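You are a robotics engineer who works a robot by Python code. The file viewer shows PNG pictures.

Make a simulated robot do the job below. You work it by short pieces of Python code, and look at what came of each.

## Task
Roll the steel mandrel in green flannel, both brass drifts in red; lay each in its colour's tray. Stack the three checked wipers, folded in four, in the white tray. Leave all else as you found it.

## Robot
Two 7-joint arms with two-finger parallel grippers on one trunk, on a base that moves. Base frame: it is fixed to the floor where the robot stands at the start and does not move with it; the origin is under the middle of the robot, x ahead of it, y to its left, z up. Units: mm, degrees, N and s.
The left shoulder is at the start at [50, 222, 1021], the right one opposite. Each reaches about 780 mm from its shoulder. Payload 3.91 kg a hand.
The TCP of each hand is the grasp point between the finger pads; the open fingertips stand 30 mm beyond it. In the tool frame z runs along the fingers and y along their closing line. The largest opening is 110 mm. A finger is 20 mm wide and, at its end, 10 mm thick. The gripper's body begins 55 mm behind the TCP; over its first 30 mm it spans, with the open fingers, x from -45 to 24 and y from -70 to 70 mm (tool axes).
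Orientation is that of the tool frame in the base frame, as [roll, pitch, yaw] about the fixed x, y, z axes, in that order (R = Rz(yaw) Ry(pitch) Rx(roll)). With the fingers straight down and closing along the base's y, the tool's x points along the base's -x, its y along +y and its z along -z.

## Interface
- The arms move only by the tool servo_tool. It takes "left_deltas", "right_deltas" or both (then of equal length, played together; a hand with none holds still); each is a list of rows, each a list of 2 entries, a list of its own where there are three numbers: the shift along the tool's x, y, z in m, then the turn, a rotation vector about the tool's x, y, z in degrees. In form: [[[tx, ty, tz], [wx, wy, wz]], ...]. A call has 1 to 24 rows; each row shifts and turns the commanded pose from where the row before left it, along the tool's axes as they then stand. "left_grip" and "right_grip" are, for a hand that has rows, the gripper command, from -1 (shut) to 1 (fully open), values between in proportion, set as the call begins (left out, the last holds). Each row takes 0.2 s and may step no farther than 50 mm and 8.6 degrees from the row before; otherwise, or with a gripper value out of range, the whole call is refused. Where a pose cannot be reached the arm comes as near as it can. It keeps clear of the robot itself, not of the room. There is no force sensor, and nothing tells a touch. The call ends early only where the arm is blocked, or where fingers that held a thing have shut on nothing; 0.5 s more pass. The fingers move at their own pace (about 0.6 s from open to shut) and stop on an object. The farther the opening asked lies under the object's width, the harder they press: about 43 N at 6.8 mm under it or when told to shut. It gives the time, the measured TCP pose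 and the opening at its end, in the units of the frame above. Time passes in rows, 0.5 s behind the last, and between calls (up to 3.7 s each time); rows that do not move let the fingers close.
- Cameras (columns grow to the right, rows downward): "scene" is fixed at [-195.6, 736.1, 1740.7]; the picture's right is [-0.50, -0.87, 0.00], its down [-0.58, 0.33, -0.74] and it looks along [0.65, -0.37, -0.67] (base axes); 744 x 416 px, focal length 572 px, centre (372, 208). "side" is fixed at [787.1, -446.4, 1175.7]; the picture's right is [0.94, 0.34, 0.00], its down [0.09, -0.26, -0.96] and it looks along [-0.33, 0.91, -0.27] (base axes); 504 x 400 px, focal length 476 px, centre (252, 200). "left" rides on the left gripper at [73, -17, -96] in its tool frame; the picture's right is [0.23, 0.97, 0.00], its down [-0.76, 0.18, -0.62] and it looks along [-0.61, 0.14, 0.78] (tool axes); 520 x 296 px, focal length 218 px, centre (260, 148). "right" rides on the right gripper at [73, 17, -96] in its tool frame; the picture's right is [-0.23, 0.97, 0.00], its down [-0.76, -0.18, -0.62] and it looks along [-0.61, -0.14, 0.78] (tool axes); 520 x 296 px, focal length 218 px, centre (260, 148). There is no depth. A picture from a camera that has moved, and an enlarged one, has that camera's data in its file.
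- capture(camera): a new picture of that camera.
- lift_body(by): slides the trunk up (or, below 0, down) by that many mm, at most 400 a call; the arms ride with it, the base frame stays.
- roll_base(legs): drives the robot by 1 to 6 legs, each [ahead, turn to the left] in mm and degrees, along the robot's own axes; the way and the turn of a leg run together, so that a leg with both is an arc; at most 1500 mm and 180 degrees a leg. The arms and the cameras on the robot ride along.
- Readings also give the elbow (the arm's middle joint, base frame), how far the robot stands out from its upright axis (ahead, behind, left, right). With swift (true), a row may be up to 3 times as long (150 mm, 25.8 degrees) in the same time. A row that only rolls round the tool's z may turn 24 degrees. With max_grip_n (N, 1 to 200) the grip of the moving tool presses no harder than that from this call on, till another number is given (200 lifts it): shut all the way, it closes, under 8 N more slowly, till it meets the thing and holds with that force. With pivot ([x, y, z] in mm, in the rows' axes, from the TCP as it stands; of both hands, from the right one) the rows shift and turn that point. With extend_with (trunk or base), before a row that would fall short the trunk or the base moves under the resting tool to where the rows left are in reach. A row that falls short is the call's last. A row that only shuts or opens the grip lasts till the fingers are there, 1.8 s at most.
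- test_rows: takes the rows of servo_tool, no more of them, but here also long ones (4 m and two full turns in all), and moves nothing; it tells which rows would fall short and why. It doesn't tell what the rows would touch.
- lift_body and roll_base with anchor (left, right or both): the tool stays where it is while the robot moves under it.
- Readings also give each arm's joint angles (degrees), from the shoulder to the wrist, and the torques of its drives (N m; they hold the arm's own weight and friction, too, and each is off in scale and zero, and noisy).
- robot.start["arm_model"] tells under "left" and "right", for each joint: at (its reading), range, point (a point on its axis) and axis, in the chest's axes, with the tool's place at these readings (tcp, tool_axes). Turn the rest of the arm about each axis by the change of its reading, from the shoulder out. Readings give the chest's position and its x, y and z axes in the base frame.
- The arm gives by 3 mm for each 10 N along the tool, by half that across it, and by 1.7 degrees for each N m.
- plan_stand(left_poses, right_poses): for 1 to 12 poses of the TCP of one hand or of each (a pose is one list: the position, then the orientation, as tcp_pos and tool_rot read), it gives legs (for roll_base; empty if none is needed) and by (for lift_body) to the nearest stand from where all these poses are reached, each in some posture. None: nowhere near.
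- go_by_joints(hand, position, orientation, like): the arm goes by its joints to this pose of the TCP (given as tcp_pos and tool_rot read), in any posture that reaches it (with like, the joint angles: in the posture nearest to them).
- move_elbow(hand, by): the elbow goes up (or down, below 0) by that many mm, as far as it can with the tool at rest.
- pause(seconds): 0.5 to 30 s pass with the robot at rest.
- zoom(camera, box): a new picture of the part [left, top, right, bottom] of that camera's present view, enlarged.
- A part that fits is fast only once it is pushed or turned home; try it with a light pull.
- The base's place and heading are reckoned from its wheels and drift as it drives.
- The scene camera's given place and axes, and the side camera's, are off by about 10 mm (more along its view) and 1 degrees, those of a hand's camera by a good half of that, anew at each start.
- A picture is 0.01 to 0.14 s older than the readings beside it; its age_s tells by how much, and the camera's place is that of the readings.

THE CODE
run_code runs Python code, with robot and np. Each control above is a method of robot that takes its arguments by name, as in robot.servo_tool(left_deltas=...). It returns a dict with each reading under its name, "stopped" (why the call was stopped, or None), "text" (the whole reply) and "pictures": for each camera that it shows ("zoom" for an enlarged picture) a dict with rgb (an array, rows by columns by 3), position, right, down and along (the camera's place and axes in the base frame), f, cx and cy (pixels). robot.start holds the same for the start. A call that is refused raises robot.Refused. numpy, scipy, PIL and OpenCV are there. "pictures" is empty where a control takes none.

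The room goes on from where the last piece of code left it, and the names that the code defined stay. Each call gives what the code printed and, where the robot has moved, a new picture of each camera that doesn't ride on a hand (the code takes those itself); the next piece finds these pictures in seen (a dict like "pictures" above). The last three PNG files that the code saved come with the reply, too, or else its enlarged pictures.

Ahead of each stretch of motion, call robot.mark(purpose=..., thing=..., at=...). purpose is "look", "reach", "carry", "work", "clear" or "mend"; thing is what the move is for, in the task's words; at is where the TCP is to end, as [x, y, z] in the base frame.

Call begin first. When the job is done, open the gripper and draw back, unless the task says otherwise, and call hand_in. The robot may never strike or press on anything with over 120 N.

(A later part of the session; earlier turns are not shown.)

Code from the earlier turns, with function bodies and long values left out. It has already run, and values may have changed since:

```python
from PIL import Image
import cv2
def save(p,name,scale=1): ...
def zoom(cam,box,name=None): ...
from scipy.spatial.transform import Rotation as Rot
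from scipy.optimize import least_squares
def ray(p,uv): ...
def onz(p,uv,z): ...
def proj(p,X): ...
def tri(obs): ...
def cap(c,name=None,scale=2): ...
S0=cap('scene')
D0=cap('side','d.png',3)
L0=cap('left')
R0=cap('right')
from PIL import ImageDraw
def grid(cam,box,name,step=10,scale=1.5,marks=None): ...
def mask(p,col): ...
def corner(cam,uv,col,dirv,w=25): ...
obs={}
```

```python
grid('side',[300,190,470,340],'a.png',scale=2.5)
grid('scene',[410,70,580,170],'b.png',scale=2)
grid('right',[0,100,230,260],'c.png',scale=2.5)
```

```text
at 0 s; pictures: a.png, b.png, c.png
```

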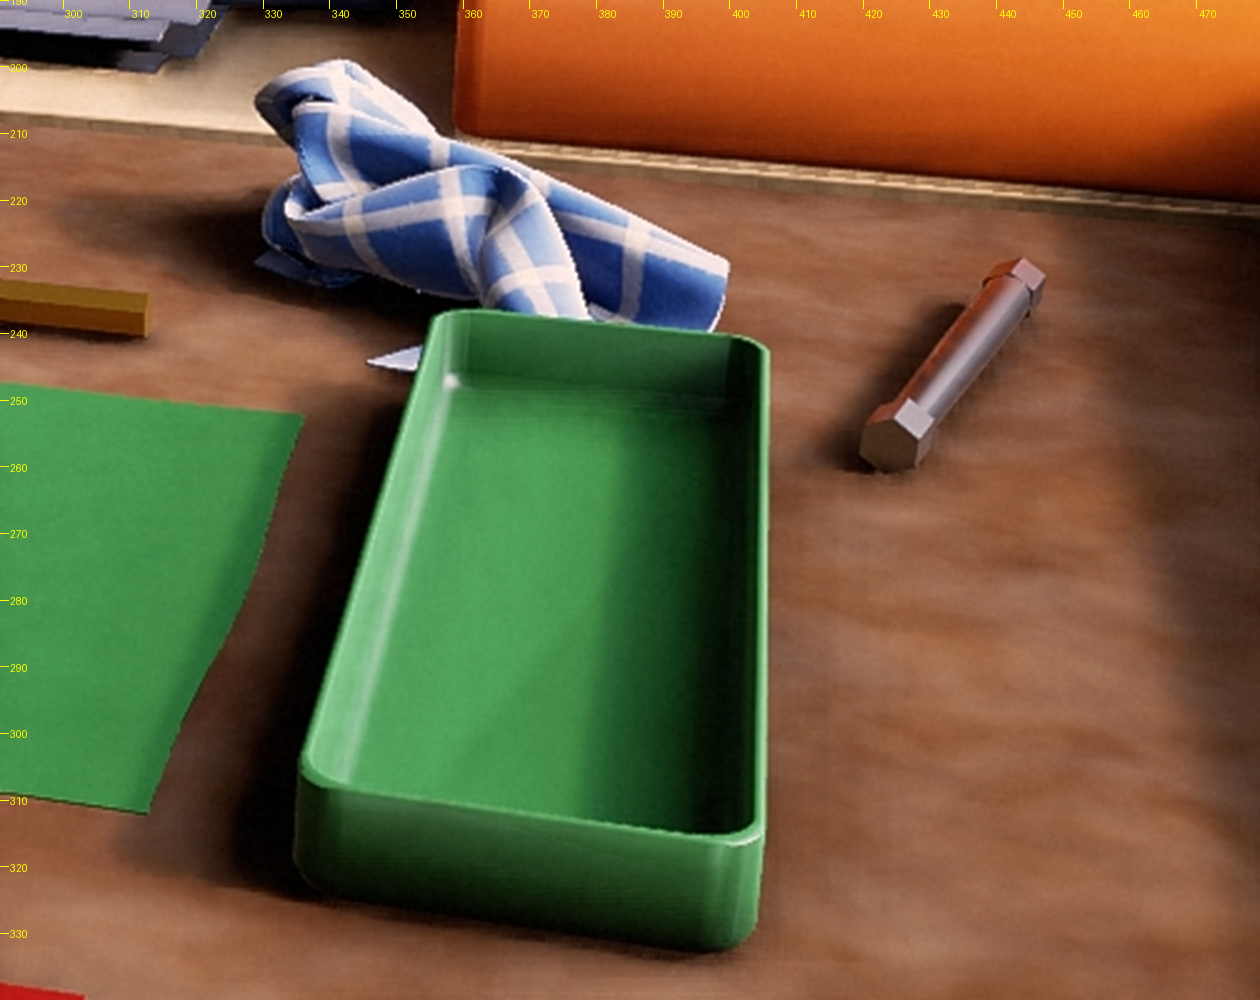

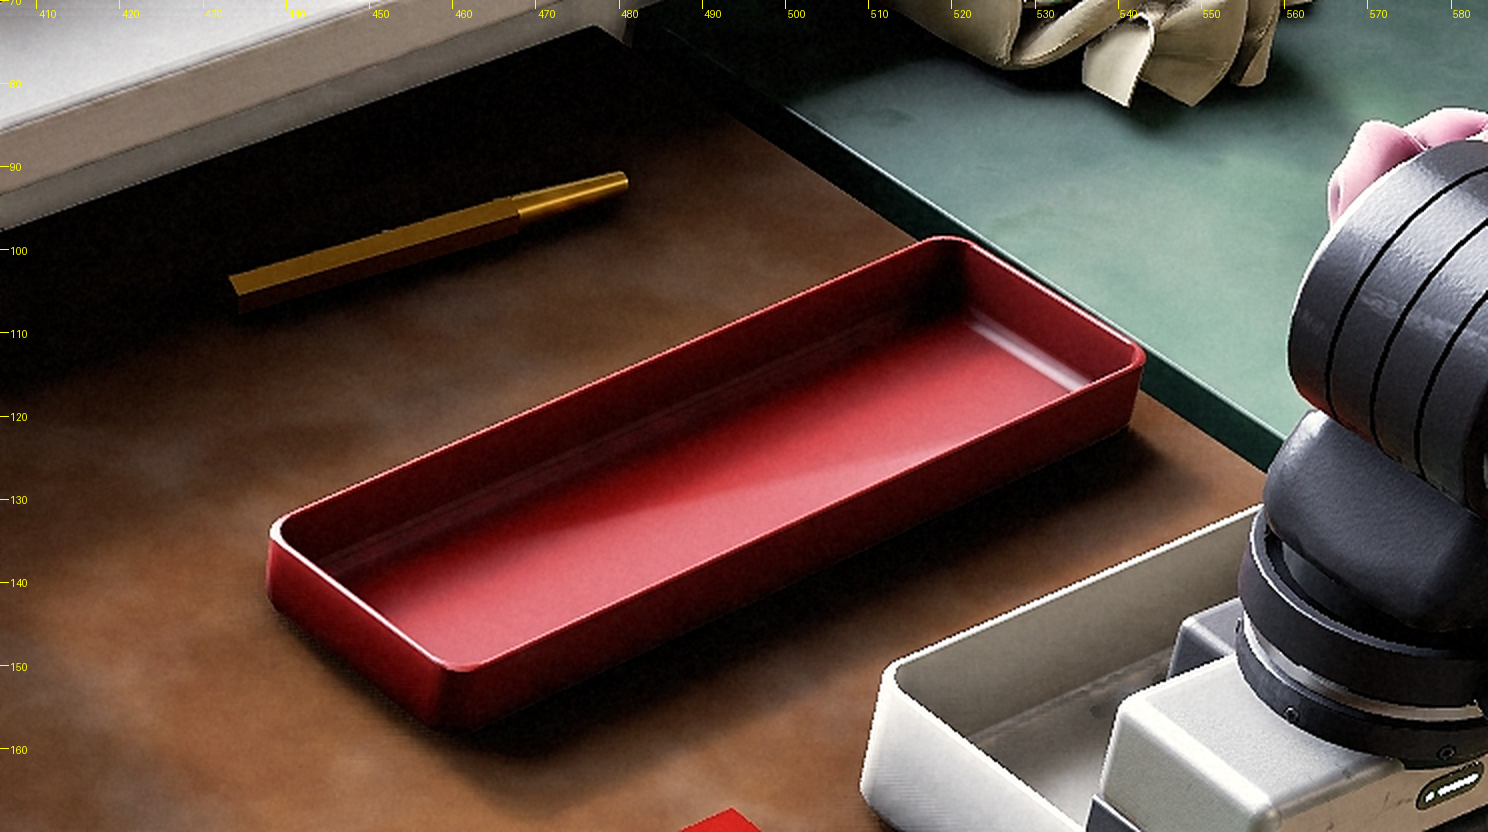

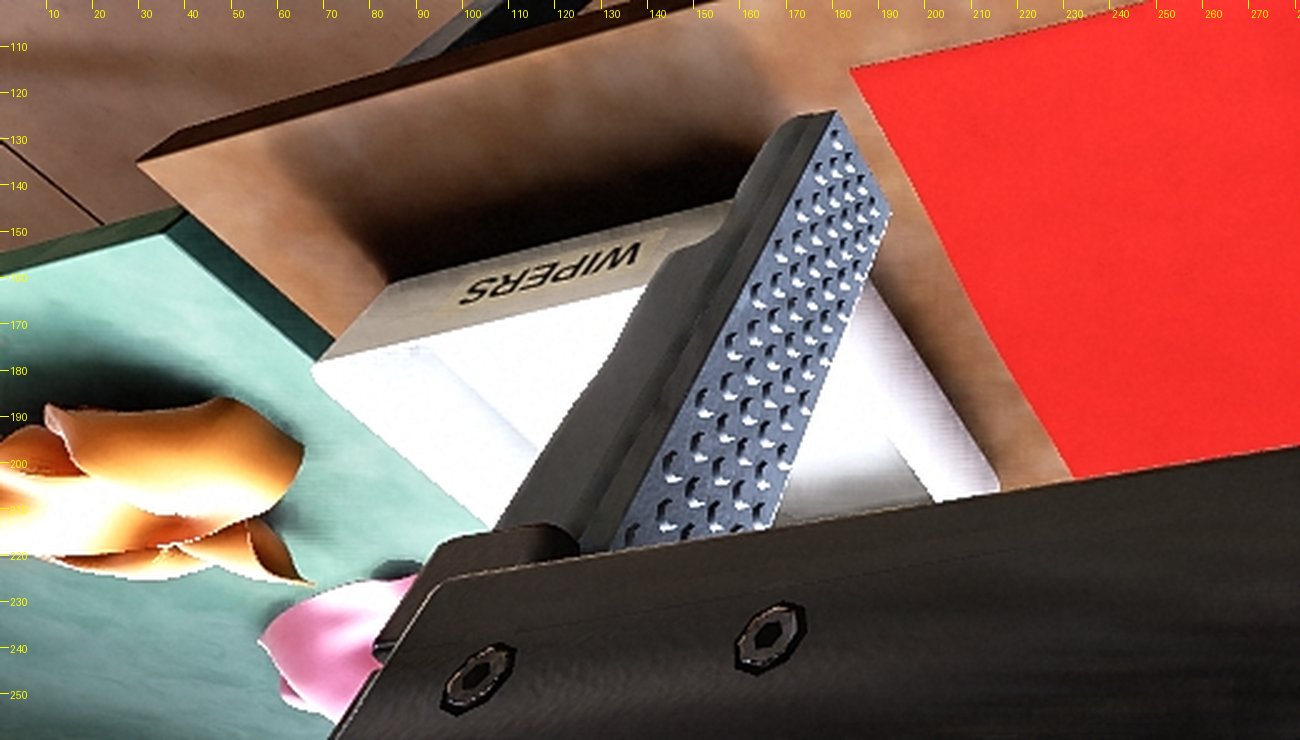

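```python
def rpy2R(r): return Rot.from_euler('xyz',r,degrees=True).as_matrix()
st=robot.start
TP={h:(np.array(st[h+'_tcp_pos']),rpy2R(st[h+'_tool_rot'])) for h in ('left','right')}
CAM0={'scene':S0,'side':D0,'left':L0,'right':R0}
def corr(p,x):
    # x: shift (camera axes), rotvec deg (camera axes)
    A=np.array([p['right'],p['down'],p['along']]).T
    A2=A@Rot.from_rotvec(np.radians(x[3:6])).as_matrix()
    q=dict(p);q['position']=p['position']+A@x[:3];q['right'],q['down'],q['along']=A2.T
    return q
def tp(h,v): return TP[h][0]+TP[h][1]@np.array(v,float)
known=[('left',tp('left',(10,-55,30)),(167.3,81)),('left',tp('left',(-10,-55,30)),(167.6,110)),('left',tp('left',(10,55,30)),(344.3,120)),('left',tp('left',(-10,55,30)),(331.5,142.3)),
('right',tp('right',(10,-55,30)),(181,124)),('right',tp('right',(-10,-55,30)),(192.8,145.7)),('right',tp('right',(10,55,30)),(349,87.3)),('right',tp('right',(-10,55,30)),(348.8,115)),
('side',tp('right',(10,55,30)),(70.3,201)),('side',tp('right',(-10,55,30)),(81.5,202)),('side',tp('right',(-10,-55,30)),(19.2,227.3)),('side',tp('left',(10,55,30)),(169.2,165.3)),('side',tp('left',(-10,55,30)),(176.8,165.7)),('side',tp('left',(-10,-55,30)),(149.8,177)),
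('scene',tp('left',(10,55,30)),(381.6,330.2)),('scene',tp('right',(10,-55,30)),(580.3,198.2)),('scene',tp('right',(-10,-55,30)),(573.2,192.4)),('scene',tp('right',(10,55,30)),(537.5,217.3))]
for c,X,uv in known: print(c,proj(CAM0[c],X)-uv)
obs['tNR']={'scene':(654.1,191.5),'right':(29.5,135)}
obs['dtip']={'scene':(314.2,340.5),'left':(314.8,147.6)}
obs['gtab']={'scene':(649.3,182.2),'right':(35.5,150.5)}
obs['bluec']={'scene':(264.3,262.2),'side':(345.5,244.2)}
names=[k for k in obs if len(obs[k])>1]
planar={'gNL':1.5,'gFL':1.5,'gNR':1.5,'rNL':1.5,'rNR':1.5,'tNR':0}
cams=['scene','side','left','right']
def res(x):
    C={c:corr(CAM0[c],x[6*i:6*i+6]) for i,c in enumerate(cams)}
    r=[]
    for i,c in enumerate(cams):
        s=1 if i<2 else .55
        r+=list(x[6*i:6*i+3]/(np.array([7,7,14])*s))+list(x[6*i+3:6*i+6]/(.7*s))
    for c,X,uv in known: r+=list((proj(C[c],X)-uv)/.7)
    for j,n in enumerate(names):
        X=x[25+3*j:28+3*j]
        for c,uv in obs[n].items(): r+=list((proj(C[c],X)-uv)/.4)
        if n in planar: r.append((X[2]-x[24]-planar[n])/.7)
    return np.array(r)
x0=np.r_[np.zeros(24),810,np.concatenate([tri([(CAM0[c],uv) for c,uv in obs[n].items()])[0] for n in names])]
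sol=least_squares(res,x0);x=sol.x
print(x[:24].reshape(4,6),x[24],sol.cost, np.sqrt(np.diag(np.linalg.inv(sol.jac.T@sol.jac)))[24])
for j,n in enumerate(names): print(n,x[25+3*j:28+3*j])
print(res(x)[24:])
CORR={c:x[6*i:6*i+6] for i,c in enumerate(cams)}
```

```text
left [6.9 3.9]
left [7.  3.5]
left [-1.2  0.5]
left [-1.   1.3]
right [-3.8 -1.6]
right [-2.9 -0.2]
right [-1.9 -1. ]
right [-2.2 -0. ]
side [1.4 2.9]
side [1.9 3.3]
side [2.7 2.7]
side [1.3 2.2]
side [1.9 2.4]
side [1.9 2. ]
scene [-1.   7.4]
scene [-0.8  7.6]
scene [-1.1  7.7]
scene [-0.4  7.7]
[[-0.9 -2.6  0.8 -0.9 -0.   0.1]
 [ 5.3  2.7 -3.3 -0.2 -0.1  0.2]
 [ 2.7 -0.4  6.1 -0.4 -0.4 -0.5]
 [-2.6 -0.1 -1.6  0.1  0.2  0.2]] 797.8820578089969 11.08723081979654 1.076459467211164
gNL [393.3 465.7 799.4]
gFL [644.6 472.2 799.5]
gNR [402.  206.4 799.4]
rNL [406.7 126.5 799.3]
rNR [ 415.7 -132.3  799.4]
tNR [ 390.3 -414.3  797.9]
dtip [413.3 516.7 805.7]
gtab [ 421.6 -433.6  797.9]
bluec [655.5 522.5 800.2]
[-0.2 -0.9  1.   0.7  0.2 -1.2 -0.7  1.3 -0.3 -0.9  0.5  0.6 -0.  -0.1 -0.6  0.5 -1.   0.1 -0.3  0.6  0.9 -0.7 -0.4 -0.3  0.3 -0.   0.3 -0.6 -0.3 -0.3 -0.2
 -0.3 -0.5 -0.2  0.4 -0.  -0.1 -0.1  0.  -0.1 -0.  -0.2 -0.   0.   0.1  0.1  0.1  0.1 -0.2  0.2  0.2  0.2  0.   0.5  0.1  0.4  0.3 -0.3  0.4  0.3 -0.3 -0.1
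  0.   0.2 -0.   0.1  0.  -0.1  0.3 -0.1  0.2 -0.   0.1  0.2 -0.1  0.2  0.  -0.2  0.  -0.1 -0.1 -0.1 -0.1  0.1]
at 0 s; pictures: none, as the robot has not moved
```

```python
ZT=797.9
_cap=cap;_zoom=zoom
def cap(c,name=None,scale=2):
    p=corr(robot.capture(camera=c)['pictures'][c],CORR[c])
    if name: save(p,name,scale)
    return p
def zoom(c,box,name=None,scale=1):
    p=corr(robot.zoom(camera=c,box=box)['pictures']['zoom'],CORR[c])
    if name: save(p,name,scale)
    return p
S=cap('scene');D=cap('side')
print('gFR',onz(D,obs['gFR']['side'],799.4),'rFL',onz(D,obs['rFL']['side'],799.4),'rFR',onz(S,obs['rFR']['scene'],799.4))
print('mandrel R end',onz(D,(424.3,256.5),ZT+8),onz(S,(253.7,211),ZT+8),'L end',onz(S,(180.7,224.5),ZT+8),onz(D,(443.5,232),ZT+8))
print('mandrel w',onz(D,(419.5,256.5),ZT+8),onz(D,(429.2,256.5),ZT+8))
print('drift1',onz(S,(314.2,340.5),ZT+7),onz(S,(275.7,282),ZT+7),onz(D,(312.7,237.3),ZT+7), tri([(S,(276.5,280)),(D,(312.7,234))]))
print('drift2',onz(S,(433.8,105),ZT+7),onz(S,(480.8,91.7),ZT+7))
print('gtray',tri([(S,(266,242)),(D,(356.5,237))]),tri([(S,(251,217)),(D,(404,241))]),tri([(S,(365,172)),(D,(403,315))]),tri([(S,(385,192)),(D,(337,306))]))
for uv in [(438.5,133),(460,150.5),(543,113),(519,98.5)]: print('rtray',onz(S,uv,ZT+30))
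for uv in [(512,151),(567,193.5),(622,166.5)]: print('wtray',onz(S,uv,ZT+45))
print('wtray h',tri([(S,(622,166.5)),(corr(R0,CORR['right']),(68,179.5))]))
for uv in [(114,200),(477,73),(654,191.5),(207,416),(237,416)]: print('table',onz(S,uv,ZT))
for uv in [(235,202),(235,208),(321,134),(462,140),(301,163),(336,164),(352,147),(391,152),(254,193),(356,193),(359,210),(490,221)]: print('left bench',uv,onz(D,uv,ZT))
for uv in [(20,199),(45,195),(63,243),(108,207),(0,0)]: print(uv,onz(S,uv,ZT+45))
def ortho(p,x0,x1,y0,y1,z,res=1.0):
    xs=np.arange(x1,x0,-res);ys=np.arange(y1,y0,-res)
    Y,X=np.meshgrid(ys,xs);P=np.stack([X,Y,np.full_like(X,z)],-1).reshape(-1,3)
    uv=proj(p,P).reshape(X.shape+(2,)).astype(np.float32)-.5
    im=Image.fromarray(cv2.remap(p['rgb'].astype(np.uint8),uv[...,0],uv[...,1],cv2.INTER_CUBIC))
    d=ImageDraw.Draw(im);stp=50 if res>=.6 else 20
    for xx in range(int(np.ceil(x0/stp)*stp),int(x1),stp):
        d.text((2,(x1-xx)/res-5),str(xx),fill=(255,255,0))
        for yy in range(int(np.ceil(y0/stp)*stp),int(y1),stp):
            a,b=(y1-yy)/res,(x1-xx)/res; d.line([(a-2,b),(a+2,b)],fill=(255,255,0));d.line([(a,b-2),(a,b+2)],fill=(255,255,0))
    for yy in range(int(np.ceil(y0/stp)*stp),int(y1),stp): d.text(((y1-yy)/res-8,2),str(yy),fill=(255,255,0))
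    return im
ortho(S,300,1100,-550,900,ZT,1).save('a.png')
```

```text
gFR [654.1 214.3 799.4] rFL [658.7 133.6 799.4] rFR [ 667.3 -126.5  799.4]
mandrel R end [815.8 492.  805.9] [816.4 483.6 805.9] L end [858.2 648.5 805.9] [855.1 657.5 805.9]
mandrel w [806.8 488.9 805.9] [824.9 495.2 805.9]
drift1 [414.1 516.4 804.9] [586.7 523.7 804.9] [582.1 528.7 804.9] (array([583. , 522.4, 814.8]), [0.3, 0.3])
drift2 [ 986.  -154.9  804.9] [ 975.5 -323.4  804.9]
gtray (array([681.7, 502.5, 828.2]), [1.9, 1.9]) (array([774.8, 502.8, 829.6]), [0.0, 0.0]) (array([787.7, 193.8, 829.5]), [1.0, 1.0]) (array([695.2, 189.6, 829.8]), [0.0, 0.0])
rtray [834.6 -64.6 827.9]
rtray [740.9 -68.4 827.9]
rtray [ 765.8 -380.4  827.9]
rtray [ 859.9 -371.9  827.9]
wtray [ 656.4 -170.7  842.9]
wtray [ 461.4 -174.9  842.9]
wtray [ 468.5 -367.9  842.9]
wtray h (array([ 465.6, -363. ,  846.8]), [0.0, 0.0])
table [1035.   765.9  797.9]
table [1082.2 -391.9  797.9]
table [ 390.8 -414.8  797.9]
table [371.9 744.4 797.9]
table [345.7 698.9 797.9]
left bench (235, 202) [305.7 755.9 797.9]
left bench (235, 208) [327.5 701.4 797.9]
left bench (321, 134) [ 252.4 2180.6  797.9]
left bench (462, 140) [ 978.7 2190.8  797.9]
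left bench (301, 163) [ 346.4 1355.7  797.9]
left bench (336, 164) [ 480.5 1380.5  797.9]
left bench (352, 147) [ 480.5 1799.1  797.9]
left bench (391, 152) [ 663.2 1720.7  797.9]
left bench (254, 193) [323.8 866.  797.9]
left bench (356, 193) [615.8 966.5 797.9]
left bench (359, 210) [648.1 792.8 797.9]
left bench (490, 221) [966.7 805.2 797.9]
(20, 199) [1091.   955.9  842.9]
(45, 195) [1076.8  902.9  842.9]
(63, 243) [887.7 890.2 842.9]
(108, 207) [958.4 781.7 842.9]
(0, 0) [2373.8  900.6  842.9]
at 0 s; pictures: a.png
```

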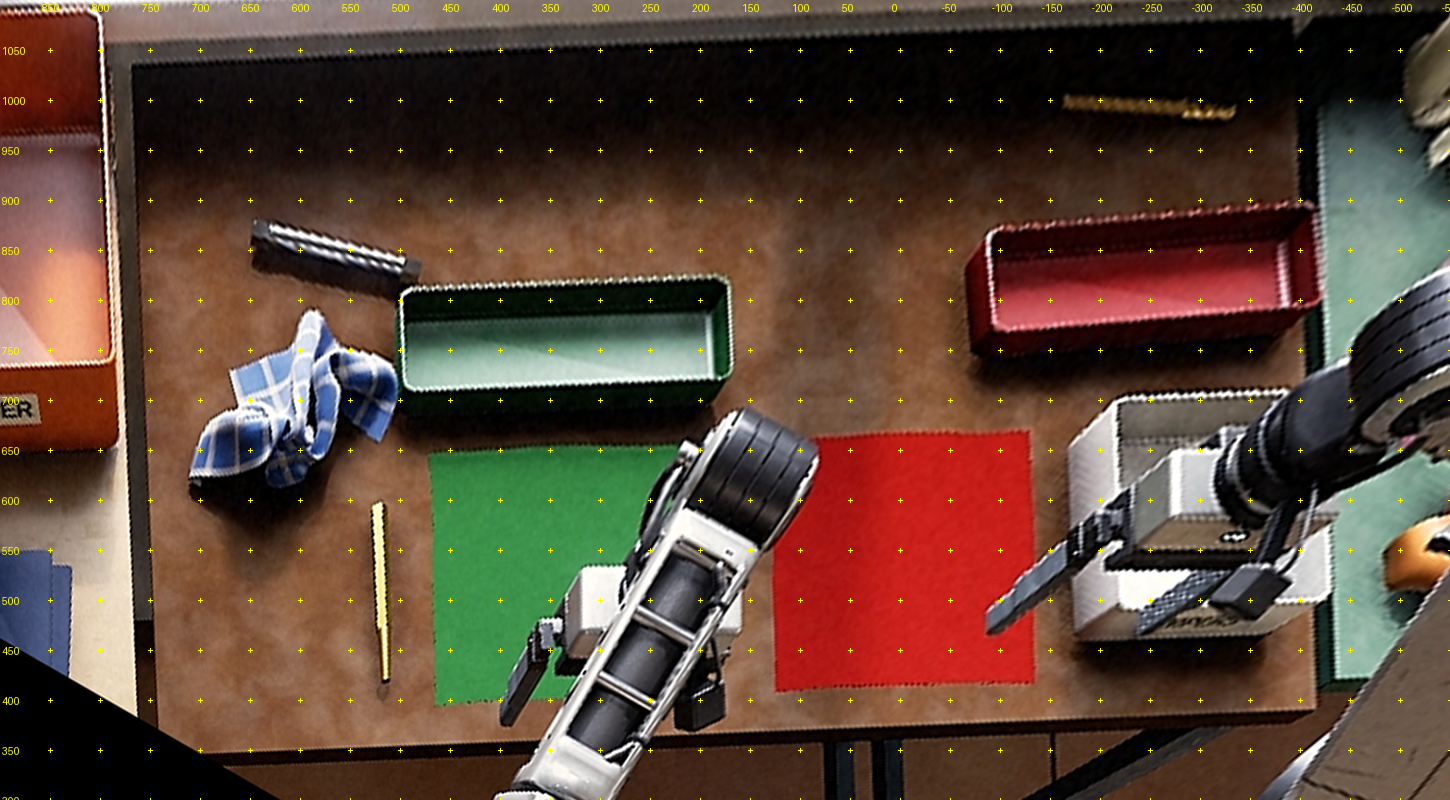

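```python
grid('scene',[480,220,744,416],'a.png',scale=2,step=20)
grid('side',[0,200,250,400],'b.png',scale=2,step=20)
def ps(l=None,r=None):
    kw={}
    if l: kw['left_poses']=l
    if r: kw['right_poses']=r
    o=robot.plan_stand(**kw);print(o['text'])
ps(l=[[836,570,830,180,0,90]])
ps(l=[[836,570,830,180,30,180]])
ps(r=[[980,-230,830,180,0,90]])
ps(l=[[600,340,830,180,0,90]],r=[[600,300,830,180,0,90]])
```

```text
legs: [[0.0, 59.0], [437.3, 0.0], [0.0, -89.0]]
by: -100.0
legs: [[0.0, 53.1], [375.0, 0.0], [0.0, -53.1]]
by: 0.0
legs: [[0.0, -18.4], [237.2, 0.0], [0.0, 78.4]]
by: -100.0
legs: [[0.0, 63.4], [335.4, 0.0], [0.0, -63.4]]
by: 0.0
at 0 s; pictures: scene, side, a.png, b.png
```

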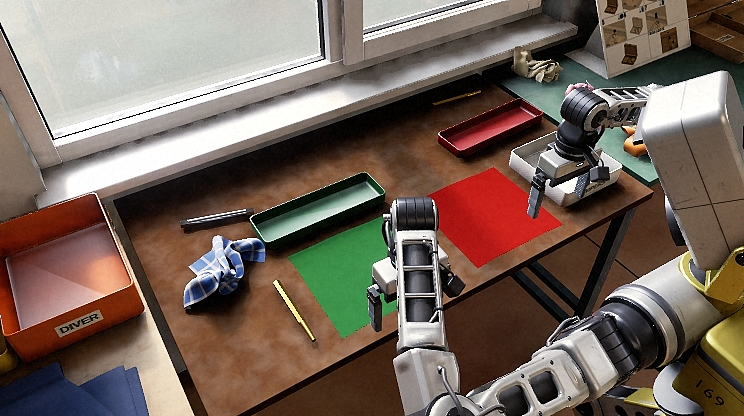

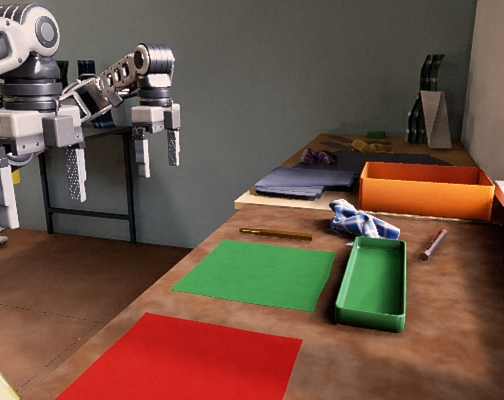

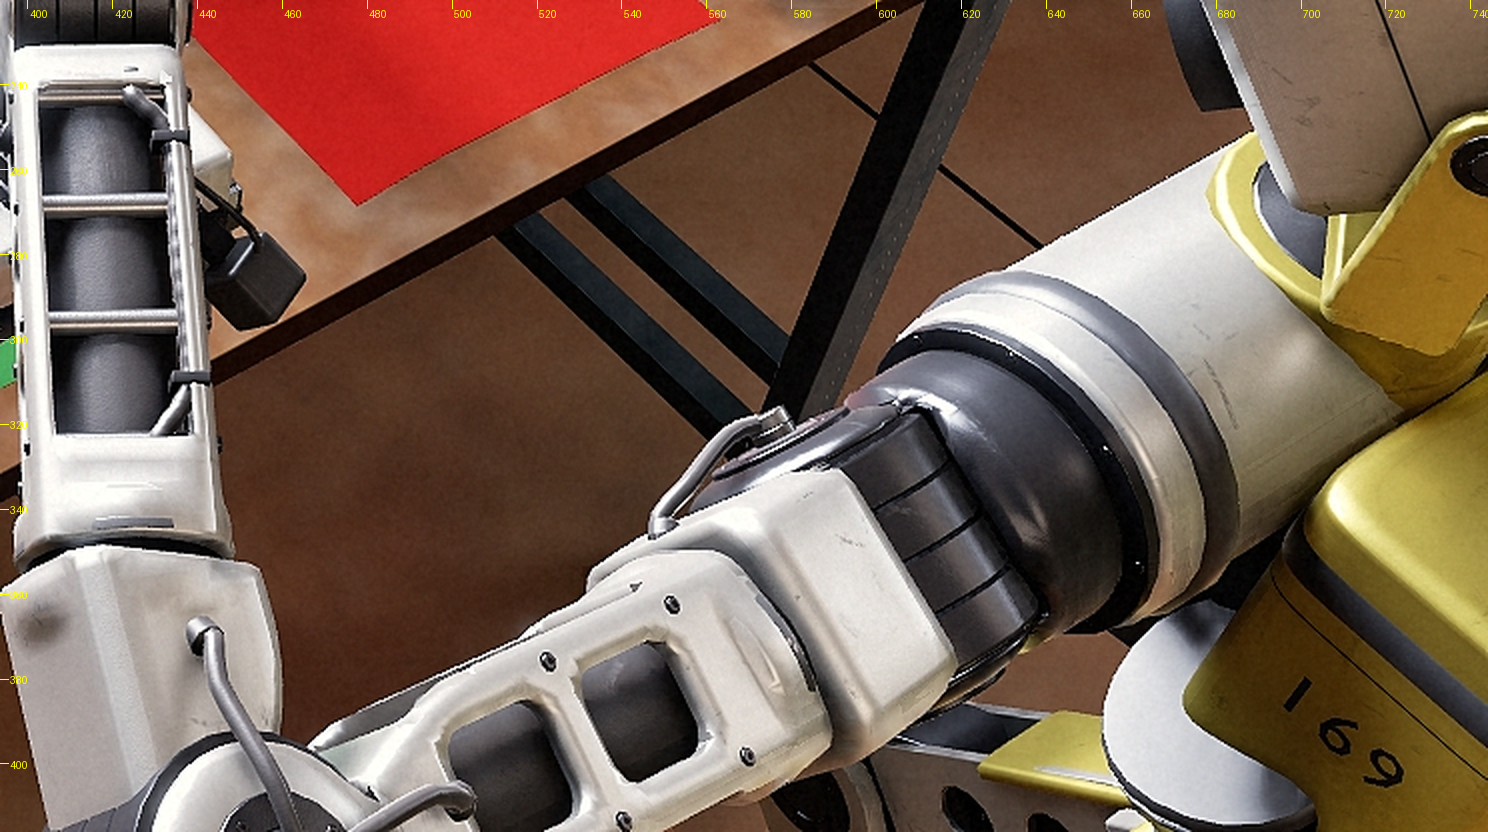

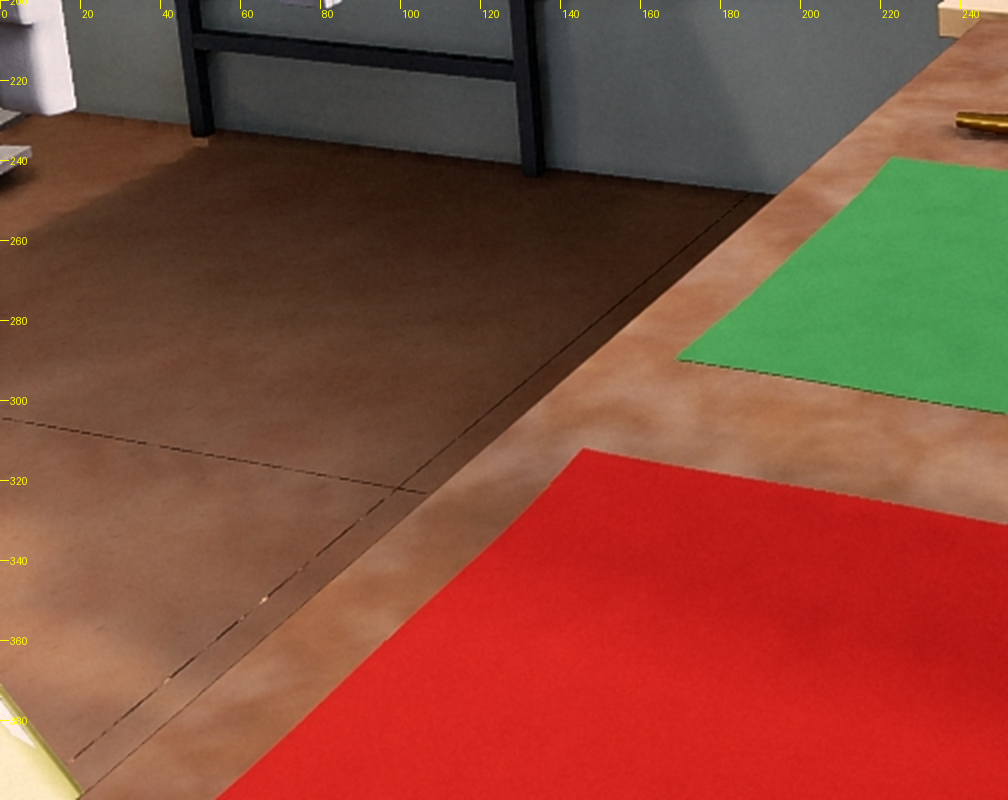

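```python
def ony(p,uv,y):
    o,d=ray(p,uv); return o+d*(y-o[1])/d[1]
for uv in [(672,386),(698,345),(653,388),(625,401),(640,388),(668,222)]:
    print(uv,[ony(S,uv,y) for y in (60,100,140)],onz(S,uv,200))
AM=robot.start['arm_model']
def fk(h,q,full=False):
    m=AM[h];R=np.eye(3);t=np.zeros(3);P=[];A=[]
    for i in range(7):
        a=np.array(m['axis'][i]);a=a/np.linalg.norm(a);p=np.array(m['point'][i])
        P.append(R@p+t);A.append(R@a)
        Ri=Rot.from_rotvec(a*np.radians(q[i]-m['at'][i])).as_matrix()
        t=R@(p-Ri@p)+t;R=R@Ri
    pos=R@np.array(m['tcp'])+t;Rt=R@np.array(m['tool_axes']).T
    return (pos,Rt,np.array(P),np.array(A)) if full else (pos,Rt)
def Rz(a): return Rot.from_euler('z',a,degrees=True).as_matrix()
def Ry(a): return Rot.from_euler('y',a,degrees=True).as_matrix()
def Rx(a): return Rot.from_euler('x',a,degrees=True).as_matrix()
def ik(h,pos,R,q0,base=(0,0,0),cz=1021.3,iters=80):
    B=Rz(base[2]);p=B.T@(np.array(pos,float)-[base[0],base[1],cz]);Rd=B.T@R
    rg=np.array(AM[h]['range']);q=np.array(q0,float)
    for it in range(iters):
        x,Rt,P,A=fk(h,q,True)
        e=np.r_[p-x,200*Rot.from_matrix(Rd@Rt.T).as_rotvec()]
        if np.linalg.norm(e)<.3: break
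        J=np.vstack([np.cross(A,x-P).T,200*A.T])
        u=(q-rg.mean(1))/(np.diff(rg)[:,0]/2);W=np.diag(np.maximum(1-u**4,.05))
        en=e*min(1,60/np.linalg.norm(e))
        dq=W@J.T@np.linalg.solve(J@W@J.T+100*np.eye(6),en)
        q=np.clip(q+np.degrees(dq),rg[:,0],rg[:,1])
    return q,round(float(np.linalg.norm(e)),1),B@P[3]+[base[0],base[1],cz]
RD=np.diag([-1.,1,-1])
def ori(yaw=0,tilt=0,tdir=0):
    # fingers down; yaw 0: closing along y, camera to the robot; tilt: fingers lean toward heading tdir
    return Rz(tdir)@Ry(-tilt)@Rz(-tdir)@Rz(yaw)@RD
def rpy(R): return list(Rot.from_matrix(R).as_euler('xyz',degrees=True))
ST=dict(robot.start)
def upd(r):
    for k,v in r.items():
        if k not in('pictures',): ST[k]=v
    return r
def pose(h): return np.array(ST[h+'_tcp_pos'],float),rpy2R(ST[h+'_tool_rot'])
def show():
    for h in('left','right'): print(h,np.array(ST[h+'_tcp_pos']),np.array(ST[h+'_tool_rot']),'open',ST[h+'_opening'],'q',np.array(ST[h+'_joint angles']),'el',ST[h+'_elbow'])
    print('base',ST['robot x, y, heading'],'chest',ST['chest position'],'t',ST['time_s'],'stopped',ST['stopped'])
base=(205,335,2.2)
ql=AM['left']['at'];qr=AM['right']['at']
print('mandrel',ik('left',(836,570,830),ori(-104,8,-14),ql,base))
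for X,t in [(650,0),(590,-25),(540,50),(450,0),(410,0)]:
    print(X,t,ik('left',(X,400,830),ori(-88,t,2),ql,base),ik('right',(X,280,830),ori(92,t,2),qr,base))
```

```text
(672, 386) [array([-12.1,  60. , 882.9]), array([-22.8, 100. , 933.7]), array([-33.5, 140. , 984.6])] [ 131.8 -477.1  200. ]
(698, 345) [array([-10.,  60., 999.]), array([ -20.8,  100. , 1043. ]), array([ -31.7,  140. , 1086.9])] [ 186.9 -666.5  200. ]
(653, 388) [array([ 10.2,  60. , 842.7]), array([ -1.9, 100. , 896. ]), array([-13.9, 140. , 949.2])] [ 155.4 -422.9  200. ]
(625, 401) [array([ 38. ,  60. , 753.8]), array([ 24.3, 100. , 812.3]), array([ 10.6, 140. , 870.8])] [ 167.5 -318.7  200. ]
(640, 388) [array([ 27.7,  60. , 816.1]), array([ 14.6, 100. , 870.9]), array([  1.6, 140. , 925.7])] [ 174.6 -389.6  200. ]
(668, 222) [array([ 111.9,   60. , 1156.8]), array([  93.9,  100. , 1191.5]), array([  75.8,  140. , 1226.1])] [  610.7 -1044.8   200. ]
mandrel (array([-66. , 147. ,  50.5,  52.7, 123.1, -64.7, -84. ]), 145.6, array([ 481.5,  717.2, 1114.7]))
650 0 (array([-66. , 147. ,  65.7,  96.5, 106.9, -70.4, -20.6]), 107.4, array([ 481.1,  714.9, 1119.4])) (array([  91.1,   26.4,  -91.7,   97.7,  -90. ,   88.6, -172. ]), 92.8, array([ 543.1,   11.1, 1026.1]))
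590 -25 (array([-66. , 147. ,  63. ,  91.9, 130.6, -79.7, -30.6]), 112.7, array([ 481.2,  715.2, 1118.6])) (array([  68.2,   20.2,  -63.9,   91.2,  -85.8,  115. , -172. ]), 87.9, array([534.9,  39.5, 923.3]))
540 50 (array([-66. , 147. ,  61.4, 144. ,  41. , -98.8,  48.2]), 155.9, array([ 481.3,  715.5, 1118.1])) (array([ 101.6,   15.2, -117.7,  144. , -140.9,  101. , -136.4]), 1.3, array([ 553.4,   64.9, 1070.6]))
450 0 (array([-66. , 147. ,  72. , 136.7,  97.3, -69.2,  18.3]), 54.6, array([ 480.7,  714.2, 1121.5])) (array([  78.7,   26.7,  -80.8,  137.6,  -93.9,  100.2, -160. ]), 0.0, array([537.8,   9.4, 970.4]))
410 0 (array([-66. , 147. ,  74.2, 143.5,  95.8, -69. ,  28.1]), 63.7, array([ 480.5,  714. , 1122.2])) (array([  79. ,   22.6,  -82.3,  143.7,  -93.3,  100.2, -149.7]), 0.0, array([544.6,  29.4, 970.2]))
at 0 s; pictures: none, as the robot has not moved
```

```python
def ikall(h,pos,R,base=(0,0,0),cz=1021.3,n=25,seed=0):
    rg=np.array(AM[h]['range']);rs=np.random.RandomState(seed);out=[]
    for i in range(n):
        q0=rg.mean(1)+(rs.rand(7)-.5)*np.diff(rg)[:,0]*.8
        q,e,el=ik(h,pos,R,q0,base,cz,50)
        if e<1: out.append((round(float(np.min(np.minimum(q-rg[:,0],rg[:,1]-q))),0),q,el))
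    out.sort(key=lambda t:-t[0]);return out
def pr(o,k=4):
    print(' n',len(o))
    for m,q,el in o[:k]: print('  ',m,q,el)
print('mandrel cam left');pr(ikall('left',(836,570,830),ori(-104,8,-14),base))
print('mandrel cam right');pr(ikall('left',(836,570,830),ori(76,8,-14),base))
for X,t in [(650,0),(590,-25),(540,50)]:
    print(X,t,'L cam out');pr(ikall('left',(X,400,830),ori(-88,t,2),base))
    print(X,t,'R cam out');pr(ikall('right',(X,280,830),ori(92,t,2),base))
```

```text
mandrel cam left
 n 13
   26.0 [  99.5   16.6 -120.5   39.9  -62.8   72.    92.2] [ 531.5  638.6 1059.2]
   23.0 [ 78.8  16.  -55.9  39.9  58.7 -92.5 -88.5] [531.  636.2 975.9]
   23.0 [ 79.4  16.4 -58.1  40.   60.7 -91.8 -88.1] [531.  637.8 978.5]
   23.0 [ 79.1  16.2 -56.8  40.   59.6 -92.2 -88.3] [531.  636.9 977. ]
mandrel cam right
 n 17
   34.0 [ 90.8  19.2 -93.2  40.  -87.9  80.7 -85.4] [ 530.9  649.  1024.1]
   22.0 [  77.9   15.4  -52.6   40.1 -124.3   93.4  -89.1] [531.  633.9 972. ]
   20.0 [  75.9   13.8  -45.1   40.  -131.5   95.5  -90.7] [531.2 627.  963.9]
   20.0 [  76.7   14.5  -48.3   40.  -128.4   94.6  -90. ] [531.1 630.1 967.2]
650 0 L cam out
 n 2
   11.0 [ 88.3  21.6 -88.1  92.6 -91.5  91.4 160.7] [ 526.7  661.  1013.7]
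   0.0 [  64.9   14.6  -57.2   92.6   64.4 -114.7  -25. ] [513.4 628.  907.2]
650 0 R cam out
 n 4
   12.0 [ 88.8  26.3 -88.7  96.4 -91.   90.9 160.3] [ 543.2   11.5 1015.7]
   12.0 [  75.7   24.2  -71.9   96.3   78.1 -103.2  -21.1] [539.4  20.6 958.4]
   0.0 [  64.2   19.1  -56.7   96.3   66.2 -114.8  -25.1] [529.4  43.6 906.5]
   0.0 [  64.1   19.   -56.5   96.3   66.  -115.   -25.2] [529.2  44.  905.9]
590 -25 L cam out
 n 2
   0.0 [  70.6   17.   -66.9   87.1   94.6 -115.   -18. ] [519.8 639.2 932.5]
   0.0 [  70.6   17.   -66.9   87.1   94.6 -115.   -18. ] [519.8 639.1 932.5]
590 -25 R cam out
 n 2
   0.0 [  70.1   20.8  -66.6   90.5   95.6 -115.   -17.9] [537.1  36.6 932. ]
   0.0 [  70.1   20.8  -66.6   90.6   95.6 -115.   -17.9] [537.   36.5 931.9]
540 50 L cam out
 n 14
   3.0 [-11.9 -16.5 -44.7 141.4 134.4  91.2 101.4] [206.3 459.2 743. ]
   3.0 [   3.2   -2.7  -50.3  141.4  -36.9 -105.   -62.8] [277.  530.5 725.9]
   3.0 [-11.5 -16.1 -44.8 141.4 -45.4 -91.6 -78.2] [207.8 461.1 742.1]
   3.0 [   2.5   -3.4  -49.9  141.4  -37.4 -104.4  -63.7] [273.3 527.  725.9]
540 50 R cam out
 n 0
at 0 s; pictures: none, as the robot has not moved
```

```python
from scipy.interpolate import PchipInterpolator
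from scipy.spatial.transform import Slerp
def grip_of(mm): return float(np.clip(mm/55.-1,-1,1))
def sample(paths,step=35,rstep=7.5,ease=True):
    # paths: {hand:[(pos,R),...]} incl. start, equal lengths
    hs=list(paths);n=len(paths[hs[0]]);seg=[]
    for i in range(n-1):
        c=1e-3
        for h in hs:
            a,b=paths[h][i],paths[h][i+1]
            c=max(c,np.linalg.norm(np.array(b[0])-a[0])/step,np.degrees(Rot.from_matrix(a[1].T@b[1]).magnitude())/rstep)
        seg.append(c)
    s=np.r_[0,np.cumsum(seg)]
    N=max(1,int(np.ceil(s[-1]+(0.9 if ease and s[-1]>1 else 0))))
    while True:
        w=np.ones(N)
        if ease and N>=3: w[0]=.6;w[-1]=.45
        u=np.clip(np.r_[0,np.cumsum(w)]/w.sum()*s[-1],0,s[-1]);out={};ok=True
        for h in hs:
            P=np.array([p for p,_ in paths[h]],float)
            Pi=PchipInterpolator(s,P)(u) if n>2 else P[0]+np.outer(u/s[-1],P[1]-P[0])
            Ri=Slerp(s,Rot.from_matrix([R for _,R in paths[h]]))(u).as_matrix()
            out[h]=list(zip(Pi,Ri))
            for a,b in zip(out[h],out[h][1:]):
                if np.linalg.norm(b[0]-a[0])>49 or np.degrees(Rot.from_matrix(a[1].T@b[1]).magnitude())>8.5: ok=False
        if ok: return out
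        N+=1
def torows(seq):
    return [[[float(v) for v in a[1].T@(b[0]-a[0])/1000],[float(v) for v in np.degrees(Rot.from_matrix(a[1].T@b[1]).as_rotvec())]] for a,b in zip(seq,seq[1:])]
def build(left=None,right=None,step=35,rstep=7.5,ease=True):
    paths={}
    for h,w in(('left',left),('right',right)):
        if w is None: continue
        cur=pose(h);L=[cur]
        for x in w:
            if isinstance(x,tuple) and len(x)==2: L.append((np.array(x[0],float),x[1]))
            else: L.append((np.array(x,float),L[-1][1]))
        paths[h]=L
    return sample(paths,step,rstep,ease)
def test(left=None,right=None,step=45):
    sq=build(left,right,step,8.4,False);kw={}
    for h in sq:
        s=sq[h]
        if len(s)>25: s=[s[int(round(i))] for i in np.linspace(0,len(s)-1,25)]
        kw[h+'_deltas']=torows(s)
    print(robot.test_rows(**kw)['text'])
def move(left=None,right=None,lg=None,rg=None,step=35,rstep=7.5,ease=True,quiet=False,hold=0,**kw0):
    sq=build(left,right,step,rstep,ease);rows={h:torows(sq[h])+[[[0,0,0],[0,0,0]]]*hold for h in sq}
    N=len(next(iter(rows.values())));k=int(np.ceil(N/24));per=int(np.ceil(N/k))
    for i in range(0,N,per):
        kw=dict(kw0)
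        for h in rows: kw[h+'_deltas']=rows[h][i:i+per]
        if i==0:
            if lg is not None: kw['left_grip']=grip_of(lg)
            if rg is not None: kw['right_grip']=grip_of(rg)
        r=upd(robot.servo_tool(**kw))
        if r['stopped']: print('STOPPED',r['stopped'],r['text']);break
    if not quiet:
        for h in sq:
            p,R=pose(h);print(h,'at',p,'err',p-sq[h][-1][0],'rot err %.1f'%np.degrees(Rot.from_matrix(R.T@sq[h][-1][1]).magnitude()),'open',ST[h+'_opening'],'q',np.array(ST[h+'_joint angles']).round(0))
    return r
def grip(lg=None,rg=None,n=1,**kw):
    z=[[[0,0,0],[0,0,0]]]*n
    if lg is not None: kw.update(left_deltas=z,left_grip=grip_of(lg))
    if rg is not None: kw.update(right_deltas=z,right_grip=grip_of(rg))
    r=upd(robot.servo_tool(**kw));print('open',ST['left_opening'],ST['right_opening'],r['stopped']);return r
def mark(p,t,at): robot.mark(purpose=p,thing=t,at=[float(v) for v in at])
def drive(x,y,hd,back=False):
    bx,by,bh=ST['robot x, y, heading'];d=np.hypot(x-bx,y-by);a=np.degrees(np.arctan2(y-by,x-bx))
    if back: a+=180;d=-d
    w=lambda t:(t+180)%360-180
    legs=[[0,w(a-bh)],[d,0],[0,w(hd-a)]];legs=[[float(u),float(v)] for u,v in legs if abs(u)>2 or abs(v)>.7]
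    r=upd(robot.roll_base(legs=legs));print(legs,r['stopped'],ST['robot x, y, heading']);return r
mark('reach','steel mandrel',(836,570,830))
r=drive(205,335,2.2);print(r['text'])
```

```text
[[0.0, 58.44052618015891], [390.49974391796985, 0.0], [0.0, -56.34052618015892]] stopped in leg 2: the robot was blocked (the scanner: something stands in the base's way); the commanded pose is now the measured one [175.5, 281.9, 58.4]
time_s: 9.2
left_tcp_pos: [-13.2, 731.7, 992.7]
left_tool_rot: [180.0, 0.0, -121.7]
left_opening: 110.0
left_joint angles: [26.3, 103.8, -0.4, 118.6, 114.5, -106.4, 28.9]
left_joint torques: [3.94, 8.6, 4.52, -2.15, -0.02, -0.03, -0.04]
left_elbow: [-243.0, 580.9, 1094.0]
right_tcp_pos: [338.8, 581.2, 1019.3]
right_tool_rot: [-180.0, 0.0, -121.6]
right_opening: 110.0
right_joint angles: [109.4, 10.9, -74.9, 96.2, -68.2, 105.6, -89.1]
right_joint torques: [12.3, 1.91, 4.11, -2.43, 0.08, -0.09, 0.02]
right_elbow: [566.0, 424.0, 1125.0]
trunk travel left (down, up): [-263.0, 219.0]
robot x, y, heading: [175.5, 281.9, 58.4]
stands out: [400.0, 290.0, 580.0, 320.0]
chest position: [173.3, 281.9, 1021.3]
chest axes: [[0.5247, 0.8513, 0.0], [-0.8513, 0.5247, 0.0], [0.0, 0.0, 1.0]]
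stopped in leg 2: the robot was blocked (the scanner: something stands in the base's way); the commanded pose is now the measured one
at 9 s; pictures: scene, side
```

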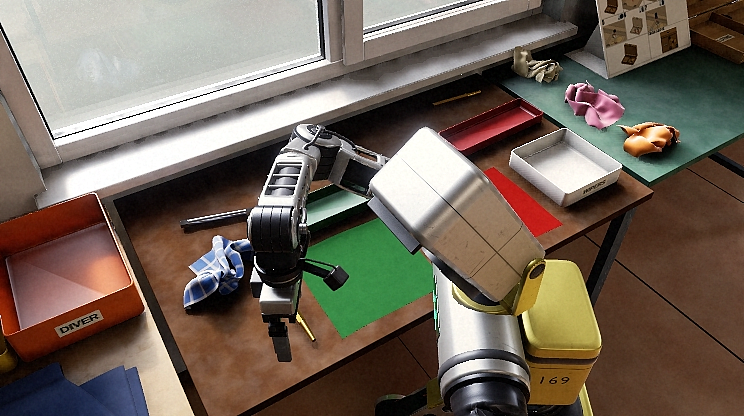

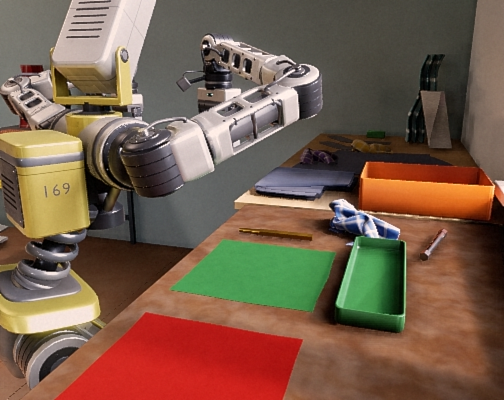

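```python
r=upd(robot.roll_base(legs=[[0,-71.5]]));show()
base=ST['robot x, y, heading']
pr(ikall('left',(830,570,920),ori(-104,6,-14),base,n=12),8)
pr(ikall('left',(836,570,830),ori(-104,6,-14),base,n=12),8)
```

```text
left [542.2 599.6 992.5] [-180.    -0.1  166.5] open 110.0 q [  26.2  103.8   -0.3  118.7  114.5 -106.4   28.9] el [328.0, 771.0, 1094.0]
right [ 509.7  218.1 1019.3] [-180.     0.   166.6] open 110.0 q [109.4  10.9 -74.9  96.2 -68.2 105.6 -89.2] el [431.0, -47.0, 1125.0]
base [171.8, 282.6, -13.3] chest [173.3, 282.1, 1021.3] t 12.7 stopped None
 n 8
   24.0 [103.5  45.1 -98.6  47.  -83.9  91.2  90.9] [ 529.6  628.8 1070.6]
   9.0 [  86.8    2.9   57.8   47.   -59.9 -106.3 -133.5] [ 567.6  450.2 1015.4]
   7.0 [  82.1   39.7  -44.    47.  -124.4  107.9   86.6] [ 544.1  607.3 1002.9]
   7.0 [  81.9   39.6  -43.4   47.    55.1 -108.1  -93.5] [ 544.3  606.8 1002.1]
   5.0 [  79.6   37.4  -35.4   47.1   48.  -110.3  -95.4] [547.  598.6 993.5]
   2.0 [ 80.    9.2  36.6  46.9 144.2 113.5  53.4] [567.8 478.5 986.3]
   2.0 [  77.3   34.1  -25.2   47.    38.  -112.9  -98.5] [550.8 585.7 983.9]
   0.0 [-66.  138.   54.8  46.9 115.5 -83.1 -91.5] [ 525.5  619.6 1105.2]
 n 8
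   30.0 [ 100.8   43.9 -116.5   47.6  -71.3   75.5   89.7] [ 534.6  624.2 1055. ]
   19.0 [ 74.   41.8 -51.   47.7  61.9 -95.8 -91.9] [535.2 617.  969.4]
   17.0 [ 71.5  40.  -43.3  47.6  55.8 -98.1 -93.3] [536.3 610.5 960. ]
   15.0 [  75.9    3.2   56.2   47.6  -51.3  -99.6 -131.9] [561.6 453.2 960. ]
   13.0 [  68.1   36.3  -30.6   47.5 -135.3  101.7   83.6] [538.5 597.  945.5]
   12.0 [  66.9   34.5  -25.2   47.6   39.7 -103.1  -98. ] [539.5 590.2 939.8]
   11.0 [  66.4   33.7  -22.9   47.6   37.5 -103.7  -98.7] [540.  587.  937.5]
   0.0 [ 66.8  13.6  25.3  47.7 163.7 107.6  60.1] [553.6 501.4 924.9]
at 13 s; pictures: scene, side
```

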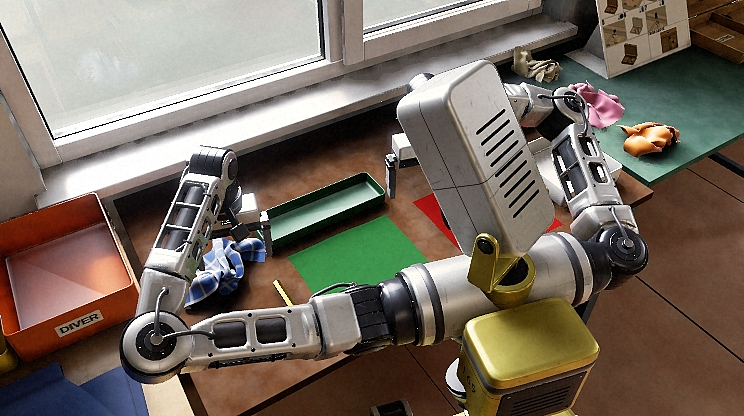

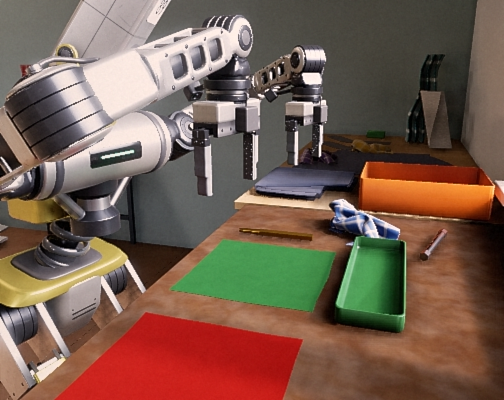

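```python
LM={'gNL':(393.3,465.7,799.4),'gFL':(644.6,472.2,799.4),'gNR':(402,206.4,799.4),'gFR':(654.1,214.3,799.4),'rNL':(406.7,126.5,799.4),'rNR':(415.7,-132.3,799.4),'rFL':(658.7,133.6,799.4),'rFR':(667.3,-126.5,799.4),'tNR':(390.3,-414.3,797.9),'bluec':(655.5,522.5,800.2)}
def overlay(p,name,pts,scale=2):
    im=Image.fromarray(p['rgb'].astype(np.uint8));im=im.resize((int(im.width*scale),int(im.height*scale)),Image.LANCZOS);d=ImageDraw.Draw(im)
    for k,X in pts.items():
        if (np.array(X)-p['position'])@p['along']<10: continue
        u,v=proj(p,X)*scale;d.ellipse([u-3,v-3,u+3,v+3],outline=(0,255,255));d.text((u+5,v),str(k),fill=(0,255,255))
    im.save(name)
L=cap('left');Rr=cap('right')
overlay(L,'a.png',LM);overlay(Rr,'b.png',LM)
def tips(h):
    p,R=pose(h);o=ST[h+'_opening']/2
    return {h[0]+'%+d%+d'%(a,b):p+R@np.array([10*a,o*b,30]) for a in(1,-1) for b in(1,-1)}
overlay(zoom('side',[170,120,350,220]),'c.png',{**tips('left'),**tips('right')},2.5)
```

```text
at 13 s; pictures: a.png, b.png, c.png
```

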